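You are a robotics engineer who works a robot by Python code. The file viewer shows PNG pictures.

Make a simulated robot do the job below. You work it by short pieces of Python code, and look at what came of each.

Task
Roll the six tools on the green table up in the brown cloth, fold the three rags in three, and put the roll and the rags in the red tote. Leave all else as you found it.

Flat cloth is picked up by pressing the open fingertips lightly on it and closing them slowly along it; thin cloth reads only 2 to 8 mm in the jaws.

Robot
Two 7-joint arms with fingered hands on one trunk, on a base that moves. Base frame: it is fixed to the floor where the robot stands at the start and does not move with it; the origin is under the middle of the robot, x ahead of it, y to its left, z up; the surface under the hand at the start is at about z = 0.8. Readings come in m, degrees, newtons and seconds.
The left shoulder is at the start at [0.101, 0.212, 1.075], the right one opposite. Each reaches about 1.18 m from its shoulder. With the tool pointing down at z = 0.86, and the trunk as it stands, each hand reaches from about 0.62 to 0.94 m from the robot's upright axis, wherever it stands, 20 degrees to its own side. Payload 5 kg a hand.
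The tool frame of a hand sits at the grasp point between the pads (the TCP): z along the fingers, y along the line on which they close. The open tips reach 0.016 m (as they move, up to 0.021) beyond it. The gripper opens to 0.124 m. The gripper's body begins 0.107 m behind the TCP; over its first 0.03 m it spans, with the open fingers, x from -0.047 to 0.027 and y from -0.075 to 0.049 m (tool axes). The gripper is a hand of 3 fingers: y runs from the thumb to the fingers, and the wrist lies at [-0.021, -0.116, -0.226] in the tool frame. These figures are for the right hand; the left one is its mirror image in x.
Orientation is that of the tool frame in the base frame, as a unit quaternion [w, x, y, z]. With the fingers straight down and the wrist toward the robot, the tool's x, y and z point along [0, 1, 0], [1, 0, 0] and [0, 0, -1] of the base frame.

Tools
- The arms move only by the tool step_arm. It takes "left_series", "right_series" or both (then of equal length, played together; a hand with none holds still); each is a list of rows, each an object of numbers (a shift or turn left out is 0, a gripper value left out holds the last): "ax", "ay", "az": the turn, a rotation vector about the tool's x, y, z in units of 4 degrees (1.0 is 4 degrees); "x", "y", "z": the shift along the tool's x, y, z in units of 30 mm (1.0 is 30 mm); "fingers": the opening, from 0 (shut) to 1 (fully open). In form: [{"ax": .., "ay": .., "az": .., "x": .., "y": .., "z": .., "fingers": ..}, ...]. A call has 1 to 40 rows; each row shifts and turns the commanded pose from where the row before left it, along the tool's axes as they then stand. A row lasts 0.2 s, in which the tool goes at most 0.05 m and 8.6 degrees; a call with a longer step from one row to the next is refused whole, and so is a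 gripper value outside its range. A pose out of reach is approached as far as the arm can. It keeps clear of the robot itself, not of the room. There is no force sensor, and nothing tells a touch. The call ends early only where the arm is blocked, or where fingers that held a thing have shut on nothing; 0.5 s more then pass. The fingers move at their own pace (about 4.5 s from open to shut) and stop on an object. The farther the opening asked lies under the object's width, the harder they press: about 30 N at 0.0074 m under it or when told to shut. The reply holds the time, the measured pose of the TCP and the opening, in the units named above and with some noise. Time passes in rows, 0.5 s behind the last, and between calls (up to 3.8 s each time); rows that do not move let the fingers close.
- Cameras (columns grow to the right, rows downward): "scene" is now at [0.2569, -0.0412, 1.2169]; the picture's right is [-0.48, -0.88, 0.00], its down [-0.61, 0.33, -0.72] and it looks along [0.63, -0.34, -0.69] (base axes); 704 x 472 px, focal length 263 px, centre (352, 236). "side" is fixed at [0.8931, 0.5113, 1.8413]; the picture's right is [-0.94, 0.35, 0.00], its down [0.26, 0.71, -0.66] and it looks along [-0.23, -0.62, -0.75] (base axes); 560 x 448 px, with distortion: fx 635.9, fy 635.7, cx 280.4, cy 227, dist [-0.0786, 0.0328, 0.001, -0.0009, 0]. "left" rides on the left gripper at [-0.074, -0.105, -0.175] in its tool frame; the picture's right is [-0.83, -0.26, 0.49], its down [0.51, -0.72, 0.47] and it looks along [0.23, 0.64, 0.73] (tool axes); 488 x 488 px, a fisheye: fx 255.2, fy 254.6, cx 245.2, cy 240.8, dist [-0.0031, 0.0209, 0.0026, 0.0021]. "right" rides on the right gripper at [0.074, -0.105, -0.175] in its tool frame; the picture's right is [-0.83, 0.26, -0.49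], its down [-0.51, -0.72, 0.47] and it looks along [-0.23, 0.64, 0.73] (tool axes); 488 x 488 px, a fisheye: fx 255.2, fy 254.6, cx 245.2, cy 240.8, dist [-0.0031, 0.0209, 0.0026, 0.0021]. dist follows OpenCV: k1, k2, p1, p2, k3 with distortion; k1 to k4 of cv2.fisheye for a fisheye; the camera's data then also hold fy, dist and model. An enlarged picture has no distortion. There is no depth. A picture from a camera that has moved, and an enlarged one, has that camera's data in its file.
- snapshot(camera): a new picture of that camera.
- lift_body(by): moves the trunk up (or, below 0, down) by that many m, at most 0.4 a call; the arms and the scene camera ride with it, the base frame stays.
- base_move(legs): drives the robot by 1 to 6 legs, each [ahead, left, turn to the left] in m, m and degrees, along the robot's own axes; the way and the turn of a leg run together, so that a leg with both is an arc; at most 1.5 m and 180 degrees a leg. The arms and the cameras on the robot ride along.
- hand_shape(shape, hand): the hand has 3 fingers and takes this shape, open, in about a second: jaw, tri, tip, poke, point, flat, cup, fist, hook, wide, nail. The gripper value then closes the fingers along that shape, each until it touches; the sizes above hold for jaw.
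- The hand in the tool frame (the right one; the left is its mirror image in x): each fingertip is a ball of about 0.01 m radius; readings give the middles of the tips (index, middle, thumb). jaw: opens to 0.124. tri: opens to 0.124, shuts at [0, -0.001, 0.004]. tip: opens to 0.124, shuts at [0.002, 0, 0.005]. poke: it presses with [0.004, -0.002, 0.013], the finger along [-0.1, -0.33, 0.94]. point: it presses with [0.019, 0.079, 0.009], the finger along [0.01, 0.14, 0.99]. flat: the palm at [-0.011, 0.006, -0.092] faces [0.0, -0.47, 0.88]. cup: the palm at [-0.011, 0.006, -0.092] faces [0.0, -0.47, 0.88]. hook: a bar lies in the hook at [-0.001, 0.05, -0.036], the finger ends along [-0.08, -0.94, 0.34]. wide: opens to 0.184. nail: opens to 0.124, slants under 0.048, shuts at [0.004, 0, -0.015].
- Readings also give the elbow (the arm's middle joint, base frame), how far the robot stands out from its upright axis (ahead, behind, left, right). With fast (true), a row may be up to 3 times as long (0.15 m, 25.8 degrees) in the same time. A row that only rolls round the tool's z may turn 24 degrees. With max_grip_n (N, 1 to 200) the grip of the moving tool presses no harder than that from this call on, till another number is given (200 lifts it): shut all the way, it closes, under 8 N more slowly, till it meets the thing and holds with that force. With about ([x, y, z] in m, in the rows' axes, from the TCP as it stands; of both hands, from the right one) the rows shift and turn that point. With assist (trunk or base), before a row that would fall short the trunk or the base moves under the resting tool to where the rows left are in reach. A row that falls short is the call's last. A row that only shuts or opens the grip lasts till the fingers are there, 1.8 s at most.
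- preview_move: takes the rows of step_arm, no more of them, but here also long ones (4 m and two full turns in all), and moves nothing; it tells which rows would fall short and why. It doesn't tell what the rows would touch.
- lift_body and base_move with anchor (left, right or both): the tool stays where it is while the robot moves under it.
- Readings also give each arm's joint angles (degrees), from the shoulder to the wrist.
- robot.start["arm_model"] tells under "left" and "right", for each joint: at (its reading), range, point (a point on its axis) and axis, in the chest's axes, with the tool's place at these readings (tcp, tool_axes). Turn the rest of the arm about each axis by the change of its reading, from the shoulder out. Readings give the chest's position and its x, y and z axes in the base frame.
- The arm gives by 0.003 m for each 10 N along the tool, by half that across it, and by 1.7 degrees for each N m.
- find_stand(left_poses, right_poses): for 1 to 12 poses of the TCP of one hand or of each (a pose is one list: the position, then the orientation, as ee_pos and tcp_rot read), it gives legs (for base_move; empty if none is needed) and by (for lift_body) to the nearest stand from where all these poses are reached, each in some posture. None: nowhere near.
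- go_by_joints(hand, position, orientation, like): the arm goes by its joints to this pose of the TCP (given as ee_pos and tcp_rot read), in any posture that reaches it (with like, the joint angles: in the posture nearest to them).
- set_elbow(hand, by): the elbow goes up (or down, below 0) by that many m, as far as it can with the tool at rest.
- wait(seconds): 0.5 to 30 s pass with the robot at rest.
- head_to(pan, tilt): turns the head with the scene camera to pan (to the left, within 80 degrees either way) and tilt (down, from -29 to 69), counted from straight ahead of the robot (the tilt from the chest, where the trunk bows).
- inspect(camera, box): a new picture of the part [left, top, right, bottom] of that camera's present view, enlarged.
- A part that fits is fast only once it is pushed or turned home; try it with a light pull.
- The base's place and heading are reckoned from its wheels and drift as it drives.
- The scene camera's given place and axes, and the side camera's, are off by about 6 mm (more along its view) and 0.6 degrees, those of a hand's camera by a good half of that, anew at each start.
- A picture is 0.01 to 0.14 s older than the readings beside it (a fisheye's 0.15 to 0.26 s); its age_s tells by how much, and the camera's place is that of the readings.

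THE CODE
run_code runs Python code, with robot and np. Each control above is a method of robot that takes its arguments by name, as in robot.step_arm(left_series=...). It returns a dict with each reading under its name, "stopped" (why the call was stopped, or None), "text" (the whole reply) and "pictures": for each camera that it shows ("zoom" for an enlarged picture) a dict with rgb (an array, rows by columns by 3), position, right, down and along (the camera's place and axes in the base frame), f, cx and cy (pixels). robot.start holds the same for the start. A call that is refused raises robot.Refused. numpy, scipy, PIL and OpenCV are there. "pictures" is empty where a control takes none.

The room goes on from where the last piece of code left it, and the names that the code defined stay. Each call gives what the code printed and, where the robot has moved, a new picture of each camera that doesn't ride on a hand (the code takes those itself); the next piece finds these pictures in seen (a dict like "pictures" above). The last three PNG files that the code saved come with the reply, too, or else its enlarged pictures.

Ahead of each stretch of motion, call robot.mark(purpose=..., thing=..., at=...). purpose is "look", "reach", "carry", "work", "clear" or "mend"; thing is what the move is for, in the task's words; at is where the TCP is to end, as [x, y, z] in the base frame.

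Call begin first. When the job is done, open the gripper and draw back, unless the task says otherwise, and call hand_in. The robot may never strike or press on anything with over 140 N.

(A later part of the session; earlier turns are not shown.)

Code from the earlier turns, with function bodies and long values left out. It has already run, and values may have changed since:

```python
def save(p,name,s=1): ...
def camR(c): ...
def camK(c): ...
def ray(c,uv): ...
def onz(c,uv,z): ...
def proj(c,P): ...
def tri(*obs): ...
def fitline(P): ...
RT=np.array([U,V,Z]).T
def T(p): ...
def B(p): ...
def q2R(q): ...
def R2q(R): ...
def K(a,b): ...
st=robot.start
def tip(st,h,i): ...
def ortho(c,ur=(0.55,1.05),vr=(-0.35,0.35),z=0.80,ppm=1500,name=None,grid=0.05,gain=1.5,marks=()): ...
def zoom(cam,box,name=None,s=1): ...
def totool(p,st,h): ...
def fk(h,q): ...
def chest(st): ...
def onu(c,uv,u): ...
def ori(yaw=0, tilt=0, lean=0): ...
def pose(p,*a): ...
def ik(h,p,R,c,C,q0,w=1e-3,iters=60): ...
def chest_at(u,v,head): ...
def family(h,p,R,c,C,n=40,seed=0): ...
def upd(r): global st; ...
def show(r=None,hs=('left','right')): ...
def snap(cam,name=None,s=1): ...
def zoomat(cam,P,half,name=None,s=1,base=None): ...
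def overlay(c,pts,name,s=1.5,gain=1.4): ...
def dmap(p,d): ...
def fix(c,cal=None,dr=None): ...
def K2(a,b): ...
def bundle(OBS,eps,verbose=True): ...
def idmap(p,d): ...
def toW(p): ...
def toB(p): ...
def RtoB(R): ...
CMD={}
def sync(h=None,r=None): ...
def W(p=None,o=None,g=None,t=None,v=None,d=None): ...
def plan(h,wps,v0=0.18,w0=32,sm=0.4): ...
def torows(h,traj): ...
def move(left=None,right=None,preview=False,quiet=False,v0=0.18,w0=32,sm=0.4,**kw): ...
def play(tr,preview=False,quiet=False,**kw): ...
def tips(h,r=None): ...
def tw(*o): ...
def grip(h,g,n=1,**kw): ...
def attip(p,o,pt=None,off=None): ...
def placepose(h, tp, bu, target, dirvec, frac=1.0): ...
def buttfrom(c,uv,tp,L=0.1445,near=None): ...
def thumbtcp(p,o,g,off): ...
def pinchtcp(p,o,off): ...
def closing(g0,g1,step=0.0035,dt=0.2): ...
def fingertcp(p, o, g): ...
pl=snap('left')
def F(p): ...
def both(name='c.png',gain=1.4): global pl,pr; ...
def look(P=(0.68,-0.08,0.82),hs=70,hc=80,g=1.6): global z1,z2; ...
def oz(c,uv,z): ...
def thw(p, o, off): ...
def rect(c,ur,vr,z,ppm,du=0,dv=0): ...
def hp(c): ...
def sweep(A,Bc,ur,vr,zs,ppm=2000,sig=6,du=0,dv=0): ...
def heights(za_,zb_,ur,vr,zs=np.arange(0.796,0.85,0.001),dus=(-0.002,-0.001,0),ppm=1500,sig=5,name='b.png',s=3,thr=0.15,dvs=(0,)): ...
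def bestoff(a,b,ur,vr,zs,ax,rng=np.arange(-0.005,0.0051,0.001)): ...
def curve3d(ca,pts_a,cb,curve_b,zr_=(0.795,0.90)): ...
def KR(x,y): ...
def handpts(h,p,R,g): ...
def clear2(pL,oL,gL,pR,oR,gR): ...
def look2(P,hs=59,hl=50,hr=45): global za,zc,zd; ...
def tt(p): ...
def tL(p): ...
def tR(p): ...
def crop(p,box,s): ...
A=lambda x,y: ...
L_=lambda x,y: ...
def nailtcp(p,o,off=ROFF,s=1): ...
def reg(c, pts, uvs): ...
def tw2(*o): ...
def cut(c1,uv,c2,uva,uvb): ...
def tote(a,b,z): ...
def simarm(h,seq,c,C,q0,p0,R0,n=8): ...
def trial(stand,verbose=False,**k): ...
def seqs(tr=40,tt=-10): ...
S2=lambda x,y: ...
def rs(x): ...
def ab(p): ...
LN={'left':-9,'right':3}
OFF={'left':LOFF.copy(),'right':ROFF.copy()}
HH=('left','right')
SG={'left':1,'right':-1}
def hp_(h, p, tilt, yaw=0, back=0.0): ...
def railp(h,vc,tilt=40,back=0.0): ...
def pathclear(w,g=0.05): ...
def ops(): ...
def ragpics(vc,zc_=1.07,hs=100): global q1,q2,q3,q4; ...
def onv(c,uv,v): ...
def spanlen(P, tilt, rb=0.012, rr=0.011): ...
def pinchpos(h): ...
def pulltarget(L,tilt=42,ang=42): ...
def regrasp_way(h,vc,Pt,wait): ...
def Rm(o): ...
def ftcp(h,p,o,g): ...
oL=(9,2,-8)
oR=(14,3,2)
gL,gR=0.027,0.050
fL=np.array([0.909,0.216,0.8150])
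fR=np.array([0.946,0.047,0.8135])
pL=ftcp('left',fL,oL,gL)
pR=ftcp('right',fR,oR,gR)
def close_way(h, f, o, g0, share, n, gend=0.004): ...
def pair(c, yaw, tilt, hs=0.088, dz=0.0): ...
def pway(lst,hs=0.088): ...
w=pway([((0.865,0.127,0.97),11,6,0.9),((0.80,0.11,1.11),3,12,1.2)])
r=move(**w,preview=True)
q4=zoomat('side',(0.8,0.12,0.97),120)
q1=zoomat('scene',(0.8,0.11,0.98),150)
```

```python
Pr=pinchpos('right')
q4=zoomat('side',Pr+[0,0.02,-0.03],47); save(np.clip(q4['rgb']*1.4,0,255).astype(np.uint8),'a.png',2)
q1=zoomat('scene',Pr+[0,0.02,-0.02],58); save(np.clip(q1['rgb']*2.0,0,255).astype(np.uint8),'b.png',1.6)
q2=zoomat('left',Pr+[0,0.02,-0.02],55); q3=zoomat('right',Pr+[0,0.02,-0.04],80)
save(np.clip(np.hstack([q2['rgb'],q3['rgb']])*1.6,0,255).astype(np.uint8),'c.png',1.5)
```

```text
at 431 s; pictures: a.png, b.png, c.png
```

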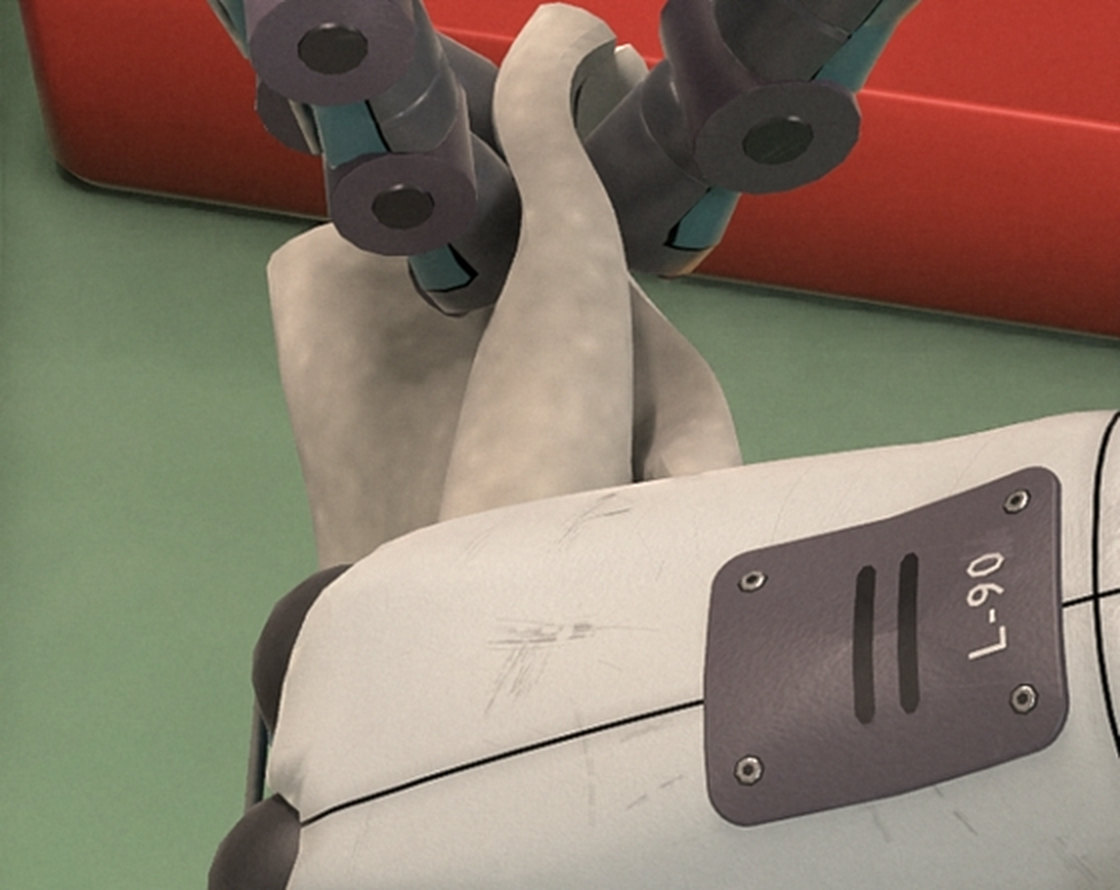

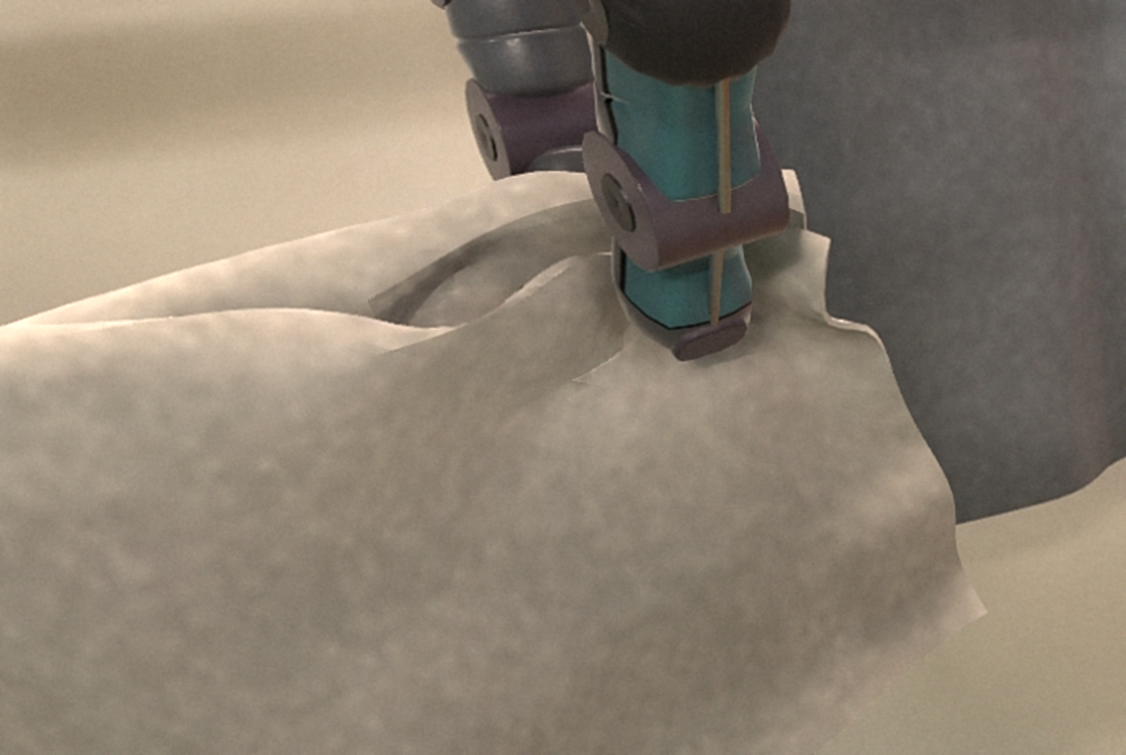

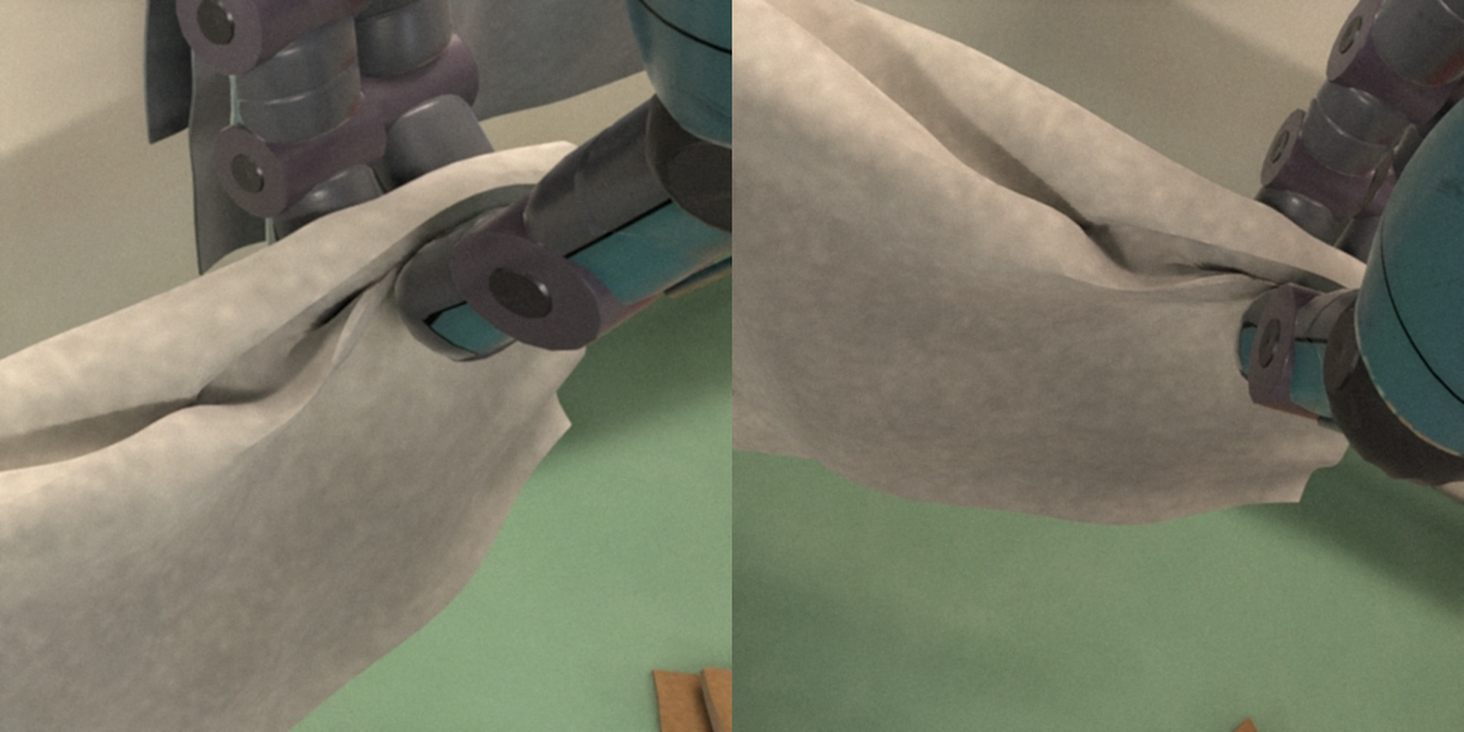

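```python
w=pway([((0.83,0.15,1.02),0,8,0.8),((0.725,0.155,0.918),0,4,1.3),((0.735,0.155,0.90),0,2,0.4),((0.79,0.155,0.862),0,0,0.8),((0.825,0.155,0.835),0,0,0.6)])
r=move(**w,preview=True); print(pathclear(w,0.01))
if 'every row is in reach' in r['text']:
    robot.mark(purpose="mend",thing="the beige rag",at=F((0.825,0.243,0.835)))
    move(**w); print(ops())
    q4=zoomat('side',(0.8,0.15,0.82),110); save(np.clip(q4['rgb']*1.4,0,255).astype(np.uint8),'a.png',2)
    q1=zoomat('scene',(0.8,0.15,0.82),115); save(np.clip(q1['rgb']*2.0,0,255).astype(np.uint8),'b.png',1.6); both()
```

```text
22 rows; every row is in reach
left fingertips at the last pose, as now bent (base frame): [[0.866, -0.011, 0.835], [0.874, 0.01, 0.832], [0.85, 0.002, 0.836]]
right fingertips at the last pose, as now bent (base frame): [[0.822, -0.172, 0.836], [0.817, -0.195, 0.834], [0.798, -0.174, 0.838]]
0.025
left err mm [ 0.6  0.  -0.1] deg [ 0.1  0.2 -0.2]
right err mm [ 0.4 -0.3 -1.2] deg [ 0.1  0.1 -0.1]
left tcp [0.8228 0.2453 0.8389] y [ 1.  0. -0.] z [-0.   -0.15 -0.99] open 0.0084 q [120.8, 67.3, -85.5, 125.3, 52.9, -74.7, 82.9] elbow [0.56  0.719 1.056]
right tcp [0.825  0.0611 0.8388] y [ 1.  0. -0.] z [-0.    0.05 -1.  ] open 0.0129 q [119.4, 27.3, -82.9, 105.9, 53.5, -75.2, 64.3] elbow [ 0.463 -0.339  1.025]
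t 436.0 base [0.1217, 0.1733, -34.0] chest [0.1923, 0.1284, 1.0878] []
{'left': 0.0084, 'right': 0.0129}
at 436 s; pictures: scene, side, a.png, b.png, c.png
```

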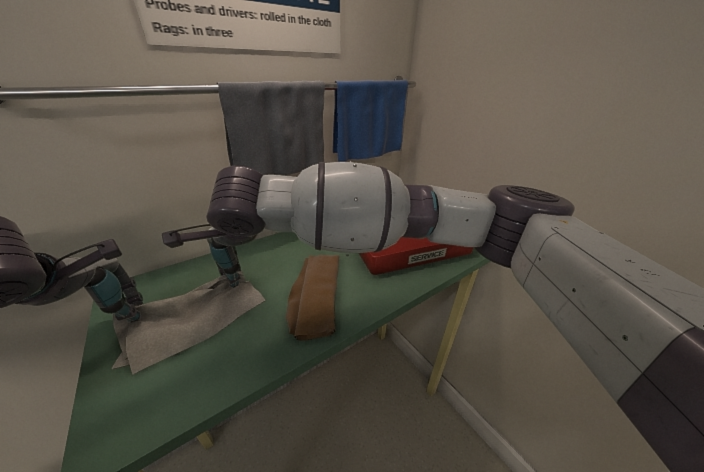

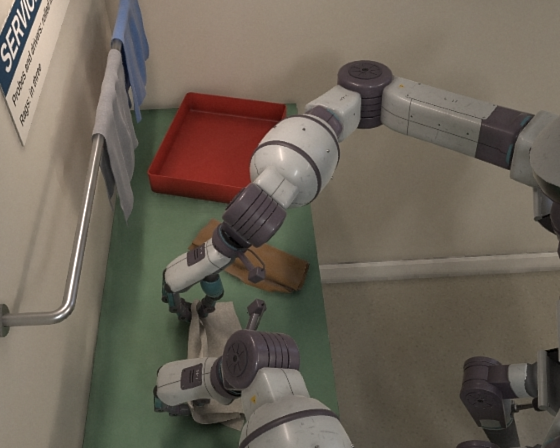

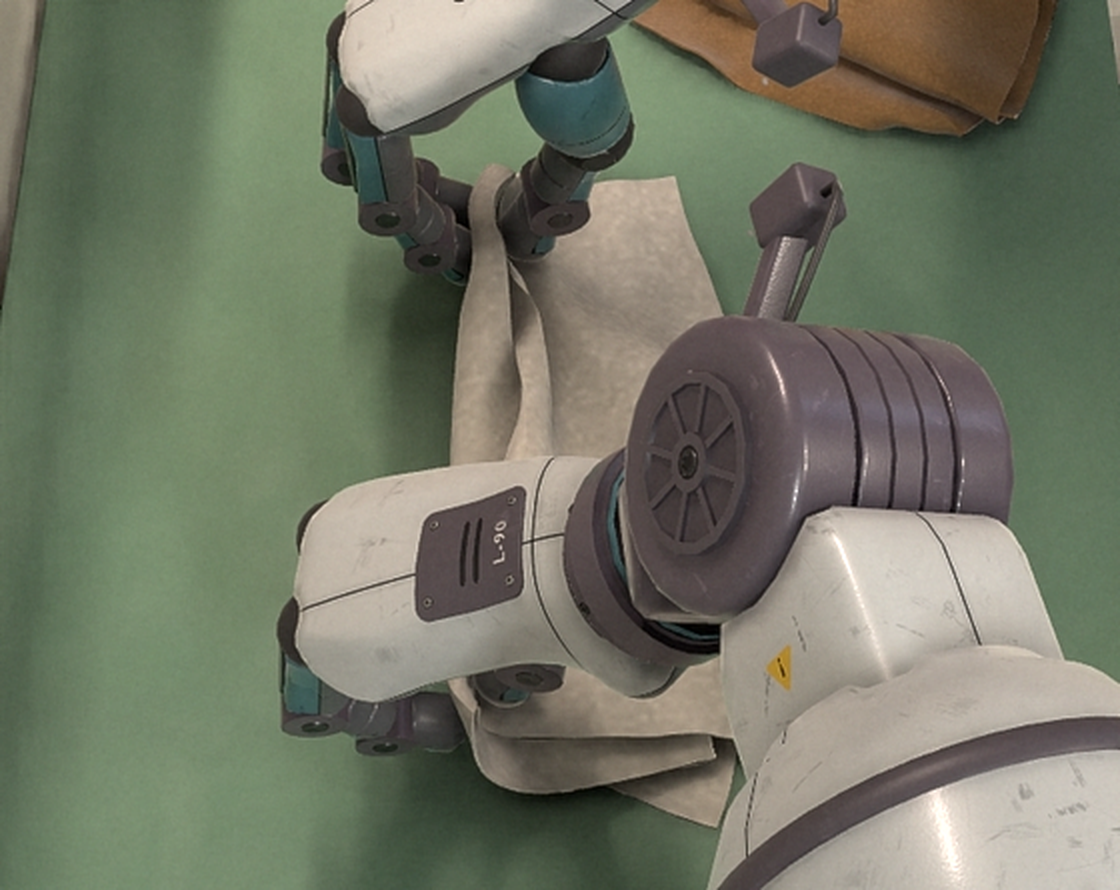

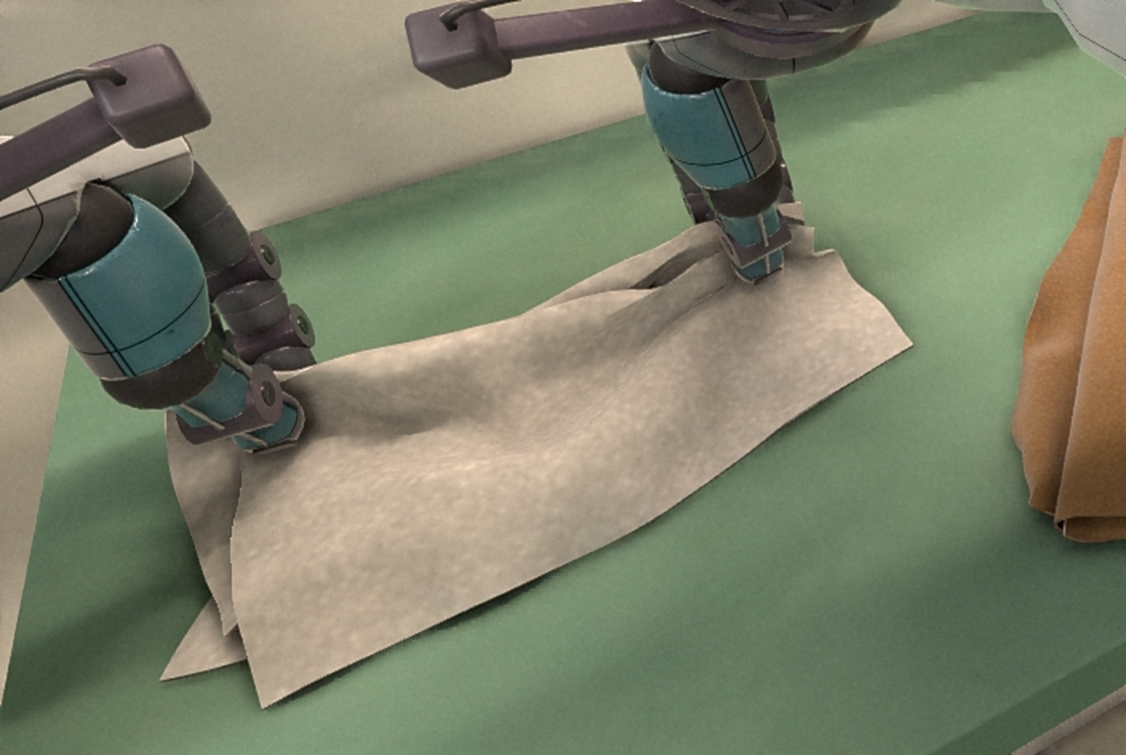

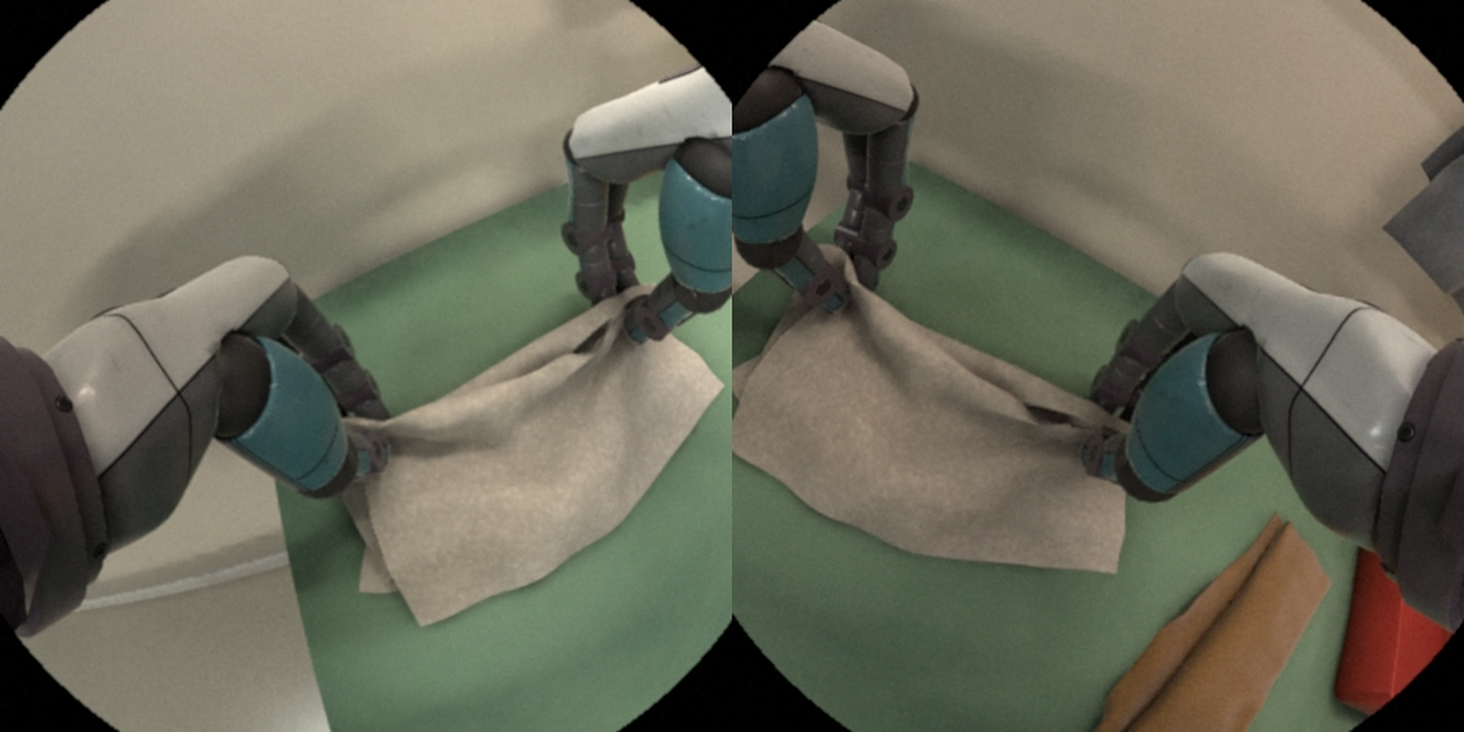

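```python
print('hem L',tw((q1,A(263,708)),(pl,L_(422,625))),'hem R',tw((q1,A(913,344)),(q4,S2(676,177))))
print('under fold',tw((q1,A(226,634)),(q4,S2(714,760))),'long corner',tw((q1,A(162,680)),(q4,S2(716,826))))
move(**{h:[W(g=0.03,t=1.6)] for h in HH},quiet=True); print(ops())
w=dict(left=[W(d=(0,0,0.035),t=0.6),W((0.755,0.245,0.875),(0,6,-8),t=0.9)],right=[W(d=(0,0,0.04),t=0.6),W((0.785,0.055,0.875),(8,6,3),t=0.9)])
move(**w)
q4=zoomat('side',(0.78,0.15,0.82),100); save(np.clip(q4['rgb']*1.4,0,255).astype(np.uint8),'a.png',2)
q1=zoomat('scene',(0.76,0.15,0.82),115); save(np.clip(q1['rgb']*2.0,0,255).astype(np.uint8),'b.png',1.6)
q2=zoomat('left',(0.745,0.235,0.81),75); q3=zoomat('right',(0.775,0.07,0.81),75)
save(np.clip(np.hstack([q2['rgb'],q3['rgb']])*1.6,0,255).astype(np.uint8),'c.png',1.5)
```

```text
hem L (array([0.7173, 0.2573, 0.8009]), array([0.0008, 0.0008])) hem R (array([0.759 , 0.0199, 0.8009]), array([0.0009, 0.0009]))
under fold (array([0.749 , 0.2676, 0.8079]), array([0.0014, 0.0014])) long corner (array([0.7488, 0.2881, 0.7999]), array([0.0009, 0.0009]))
{'left': 0.0294, 'right': 0.0297}
left err mm [ 0.6  0.6 -1.1] deg [ 0.3 -0.1 -0.2]
right err mm [ 0.8 -0.  -0.6] deg [0.2 0.  0.1]
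left tcp [0.7558 0.2453 0.8739] y [1.  0.  0.1] z [ 0.1  -0.14 -0.99] open 0.0294 q [123.0, 70.1, -85.1, 137.7, 48.1, -81.6, 89.9] elbow [0.544 0.734 1.067]
right tcp [0.786  0.0546 0.8744] y [0.99 0.14 0.1 ] z [ 0.09  0.07 -0.99] open 0.0297 q [120.0, 33.3, -81.1, 115.1, 52.4, -71.3, 60.6] elbow [ 0.429 -0.375  1.033]
t 441.7 base [0.1217, 0.1733, -34.0] chest [0.1923, 0.1284, 1.0881] []
at 442 s; pictures: scene, side, a.png, b.png, c.png
```

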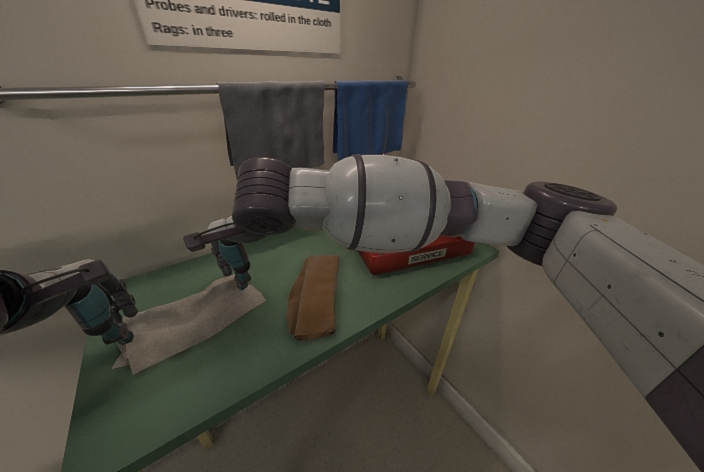

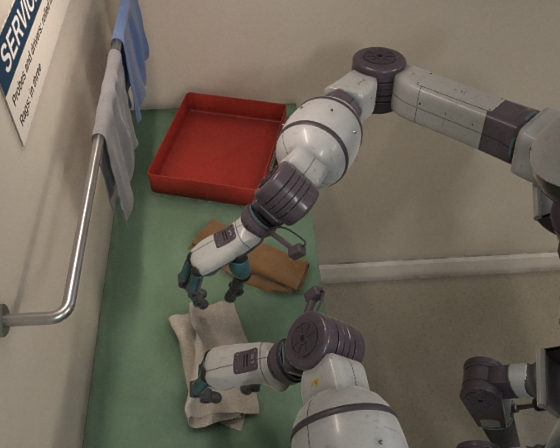

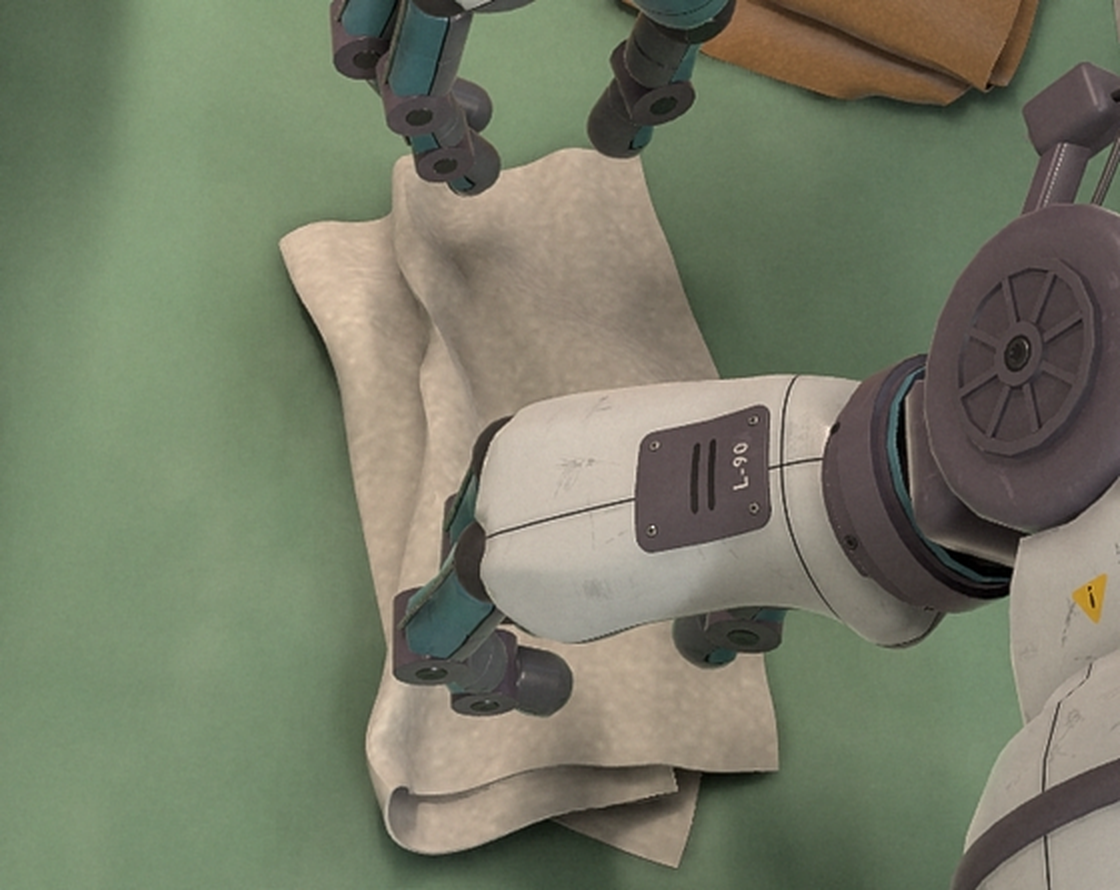

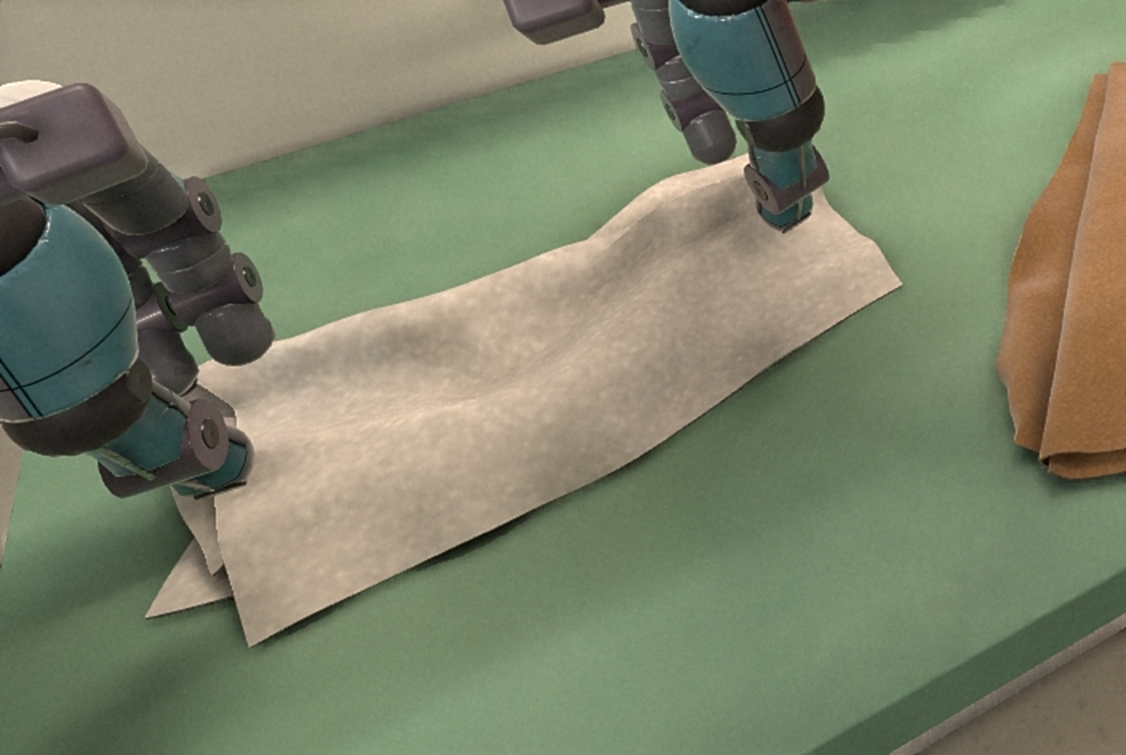

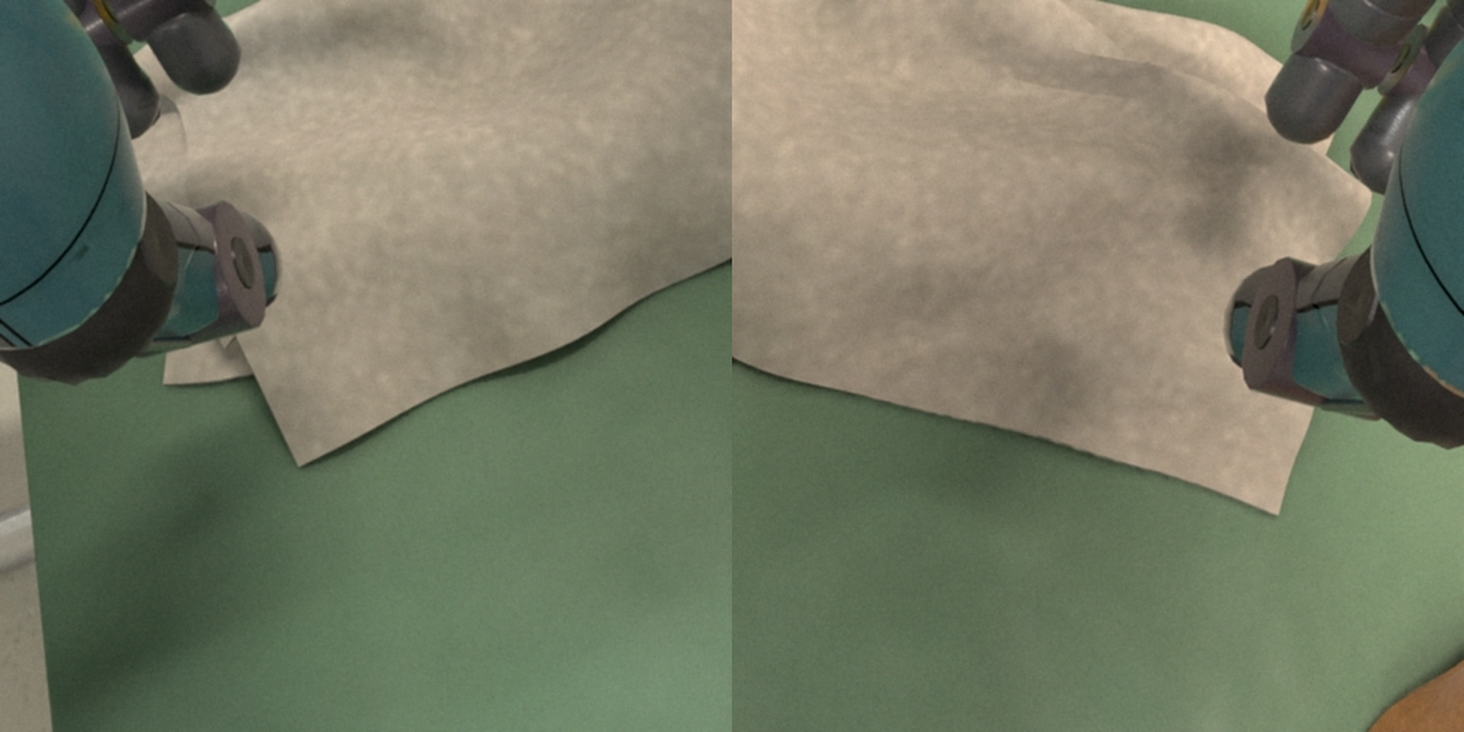

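```python
def ttcp(h,p,o,g): return np.array(p)-Rm(o)@np.array([0,-g/2-0.011,0.0025])-OFF[h]
g0=0.0295
TH={'left':np.array([0.7235,0.232,0.8116]),'right':np.array([0.7605,0.047,0.8118])}
YW={'left':5,'right':11}; LE_={'left':-4,'right':7}
w={}
for h in HH:
    o1=(YW[h],13,LE_[h]); o2=(YW[h],10,LE_[h]); o3=(YW[h],2,LE_[h]); d=-0.036*np.array([np.cos(np.radians(9)),np.sin(np.radians(9)),0])
    w[h]=[W(ttcp(h,TH[h]+[0,0,0.012],o1,g0),o1,t=0.9),W(ttcp(h,TH[h],o1,g0),t=0.5),W(t=0.2),W(ttcp(h,TH[h]+0.8*d,o2,g0),o2,t=0.9),W(ttcp(h,TH[h]+d,o3,g0),o3,t=0.6)]
print(pathclear(w,g0)); r=move(**w,preview=True)
if 'every row is in reach' in r['text'] and pathclear(w,g0)>0.01:
    robot.mark(purpose="mend",thing="the beige rag",at=F(w['left'][-1]['p']))
    move(**w); print([st[h+'_fingertips'] for h in HH]); print({h:(tips(h)+OFF[h]).round(4) for h in HH})
    q4=zoomat('side',(0.75,0.15,0.82),100); save(np.clip(q4['rgb']*1.4,0,255).astype(np.uint8),'a.png',2)
    q1=zoomat('scene',(0.73,0.15,0.82),125); save(np.clip(q1['rgb']*2.0,0,255).astype(np.uint8),'b.png',1.6)
    q2=zoomat('left',(0.715,0.225,0.81),75); q3=zoomat('right',(0.745,0.06,0.81),75)
    save(np.clip(np.hstack([q2['rgb'],q3['rgb']])*1.6,0,255).astype(np.uint8),'c.png',1.5)
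```

```text
0.045
18 rows; every row is in reach
left fingertips at the last pose, as now bent (base frame): [[0.769, 0.004, 0.811], [0.774, 0.027, 0.809], [0.723, 0.022, 0.809]]
right fingertips at the last pose, as now bent (base frame): [[0.757, -0.168, 0.813], [0.753, -0.193, 0.809], [0.705, -0.173, 0.812]]
left err mm [1.2 0.  2.1] deg [-0.2 -0.   0.1]
right err mm [ 0.5 -0.5  1.9] deg [-0.3  0.1 -0. ]
left tcp [0.7119 0.2305 0.8171] y [1.   0.09 0.04] z [ 0.04 -0.07 -1.  ] open 0.0315 q [120.1, 64.1, -89.2, 140.6, 44.9, -91.5, 99.8] elbow [0.578 0.699 1.047]
right tcp [0.7503 0.0401 0.8181] y [0.98 0.19 0.04] z [ 0.01  0.13 -0.99] open 0.0308 q [115.7, 38.1, -82.4, 117.6, 54.9, -65.5, 57.7] elbow [ 0.395 -0.401  1.003]
t 445.8 base [0.1217, 0.1733, -34.0] chest [0.192, 0.1281, 1.0865] []
[[[-0.0085, 0.0241, 0.0046], [0.0165, 0.0237, 0.0047], [-0.0001, -0.0283, 0.0049]], [[0.0096, 0.0252, 0.0044], [-0.0163, 0.0243, 0.0049], [-0.0006, -0.0263, 0.004]]]
{'left': array([[0.7396, 0.2221, 0.814 ],
       [0.7371, 0.2469, 0.8122],
       [0.6867, 0.226 , 0.8111]]), 'right': array([[0.7736, 0.0602, 0.8149],
       [0.7777, 0.0349, 0.8112],
       [0.7251, 0.0404, 0.812 ]])}
at 446 s; pictures: scene, side, a.png, b.png, c.png
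```

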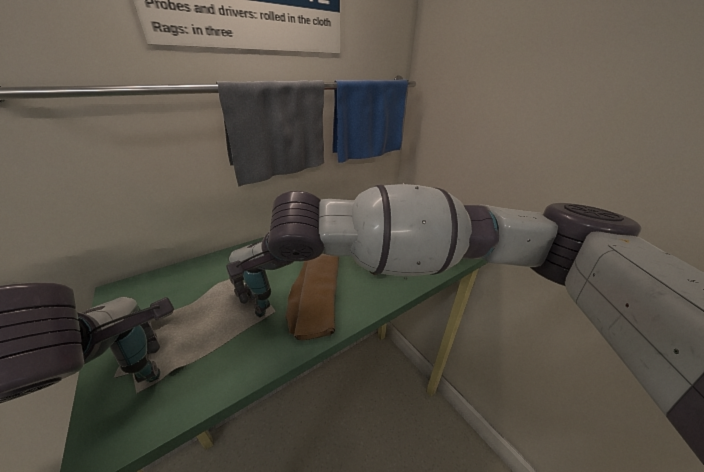

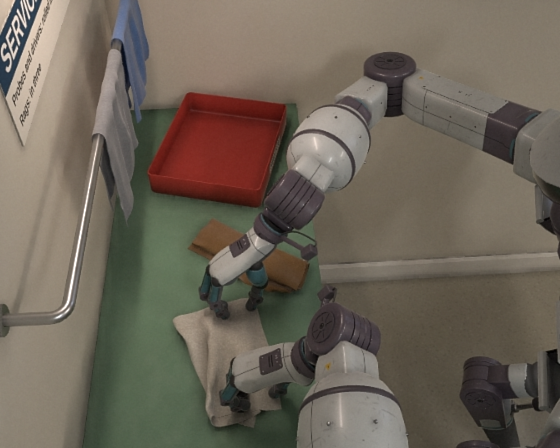

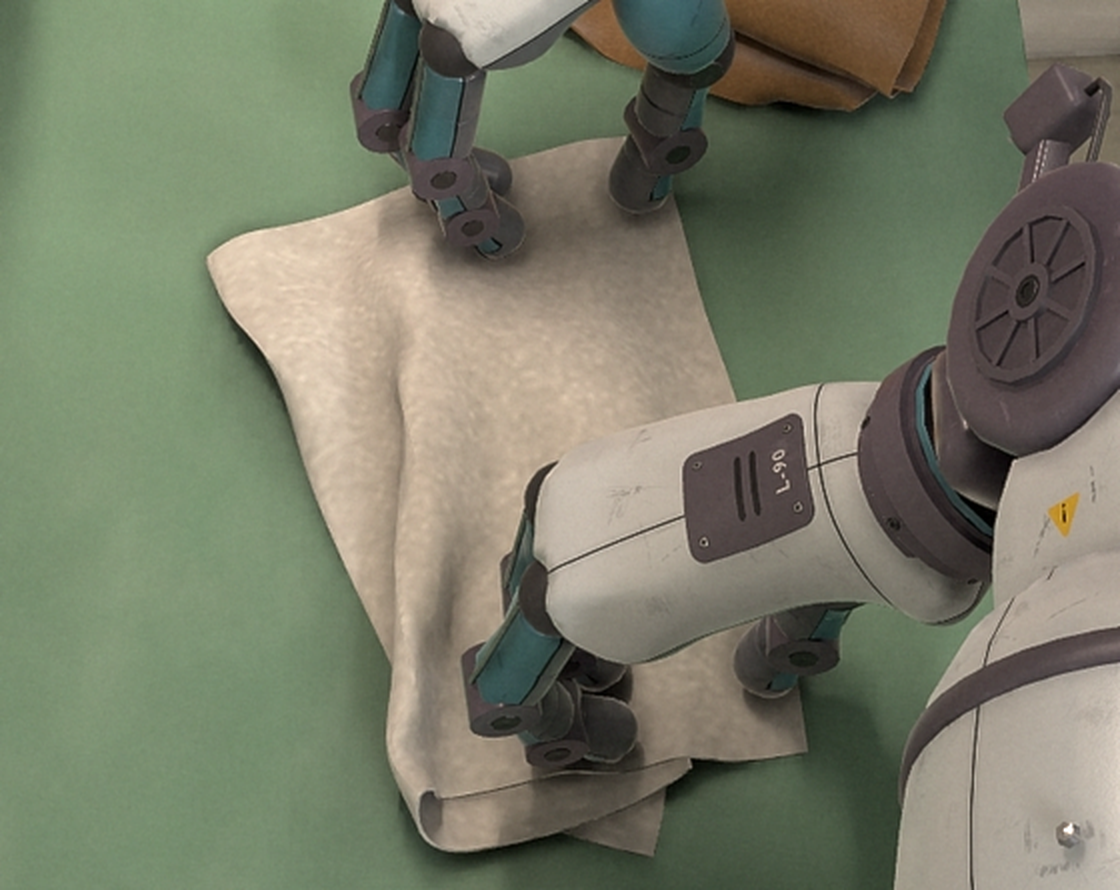

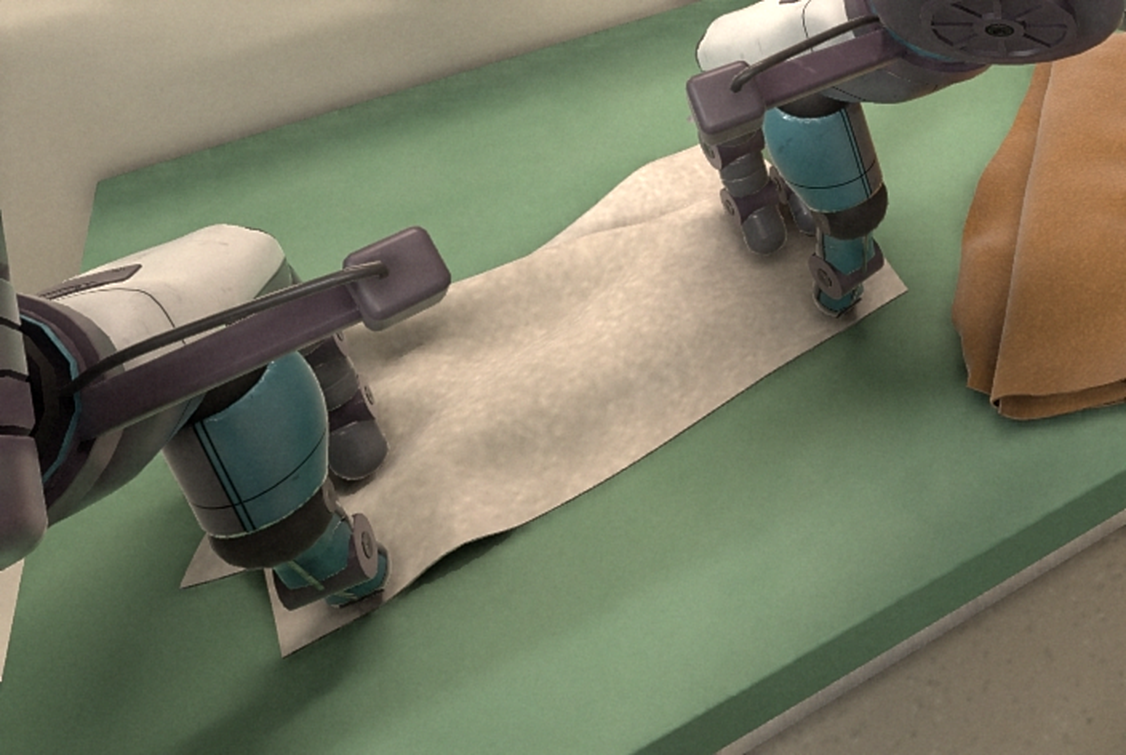

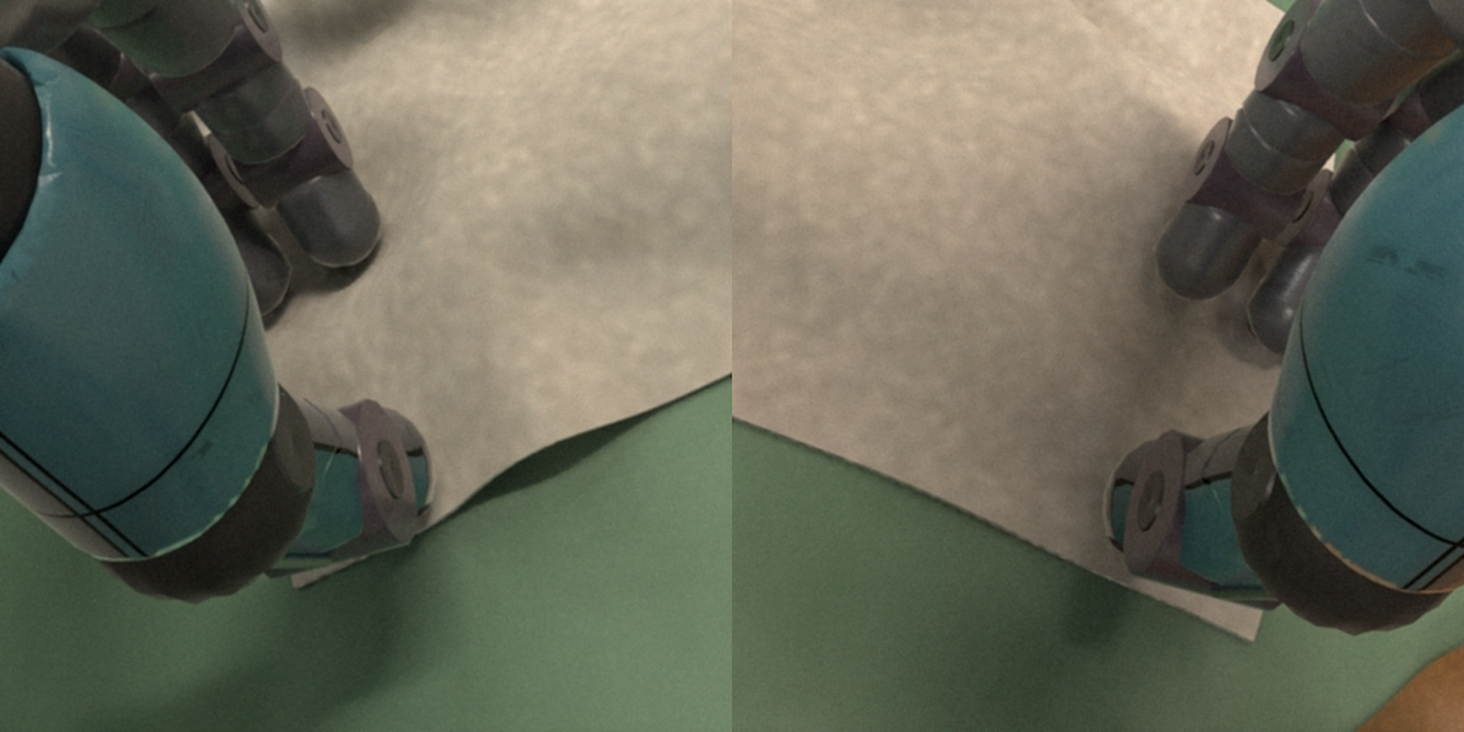

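```python
w={}
for h in HH:
    o3=(YW[h],2,LE_[h]); f=toW(CMD[h][0])+OFF[h]+Rm(o3)@np.array([0,g0/2+0.0105,0.0045])
    w[h]=close_way(h,f,o3,g0,0.1 if h=='left' else 0.35,8)
move(**w,max_grip_n=10); print(ops(),[st[h+'_fingertips'] for h in HH])
move(**{h:[W(d=(0.012,0,0.04),v=0.06)] for h in HH},quiet=True); print(ops())
q4=zoomat('side',(0.75,0.15,0.82),100); save(np.clip(q4['rgb']*1.4,0,255).astype(np.uint8),'a.png',2)
q1=zoomat('scene',(0.73,0.15,0.83),125); save(np.clip(q1['rgb']*2.0,0,255).astype(np.uint8),'b.png',1.6); both()
```

```text
left err mm [0.4 0.2 0.9] deg [-0.  -0.   0.1]
right err mm [0.2 0.6 0.6] deg [-0.3  0.1 -0. ]
left tcp [0.7212 0.2315 0.8163] y [1.   0.09 0.04] z [ 0.04 -0.07 -1.  ] open 0.008 q [119.9, 64.2, -88.8, 139.3, 45.2, -90.6, 98.7] elbow [0.578 0.7   1.047]
right tcp [0.7537 0.042  0.8172] y [0.98 0.19 0.04] z [ 0.01  0.13 -0.99] open 0.0066 q [116.5, 37.7, -83.3, 117.0, 55.0, -64.9, 58.0] elbow [ 0.398 -0.399  1.007]
t 449.3 base [0.1217, 0.1733, -34.0] chest [0.1923, 0.128, 1.0863] []
{'left': 0.008, 'right': 0.0066} [[[-0.0086, 0.0086, 0.0039], [0.0148, 0.0103, 0.0035], [-0.0014, -0.0095, 0.0014]], [[0.0087, 0.0083, 0.003], [-0.0157, 0.0099, 0.0035], [0.0001, -0.007, 0.0012]]]
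{'left': 0.0077, 'right': 0.0021}
at 451 s; pictures: scene, side, a.png, b.png, c.png
```

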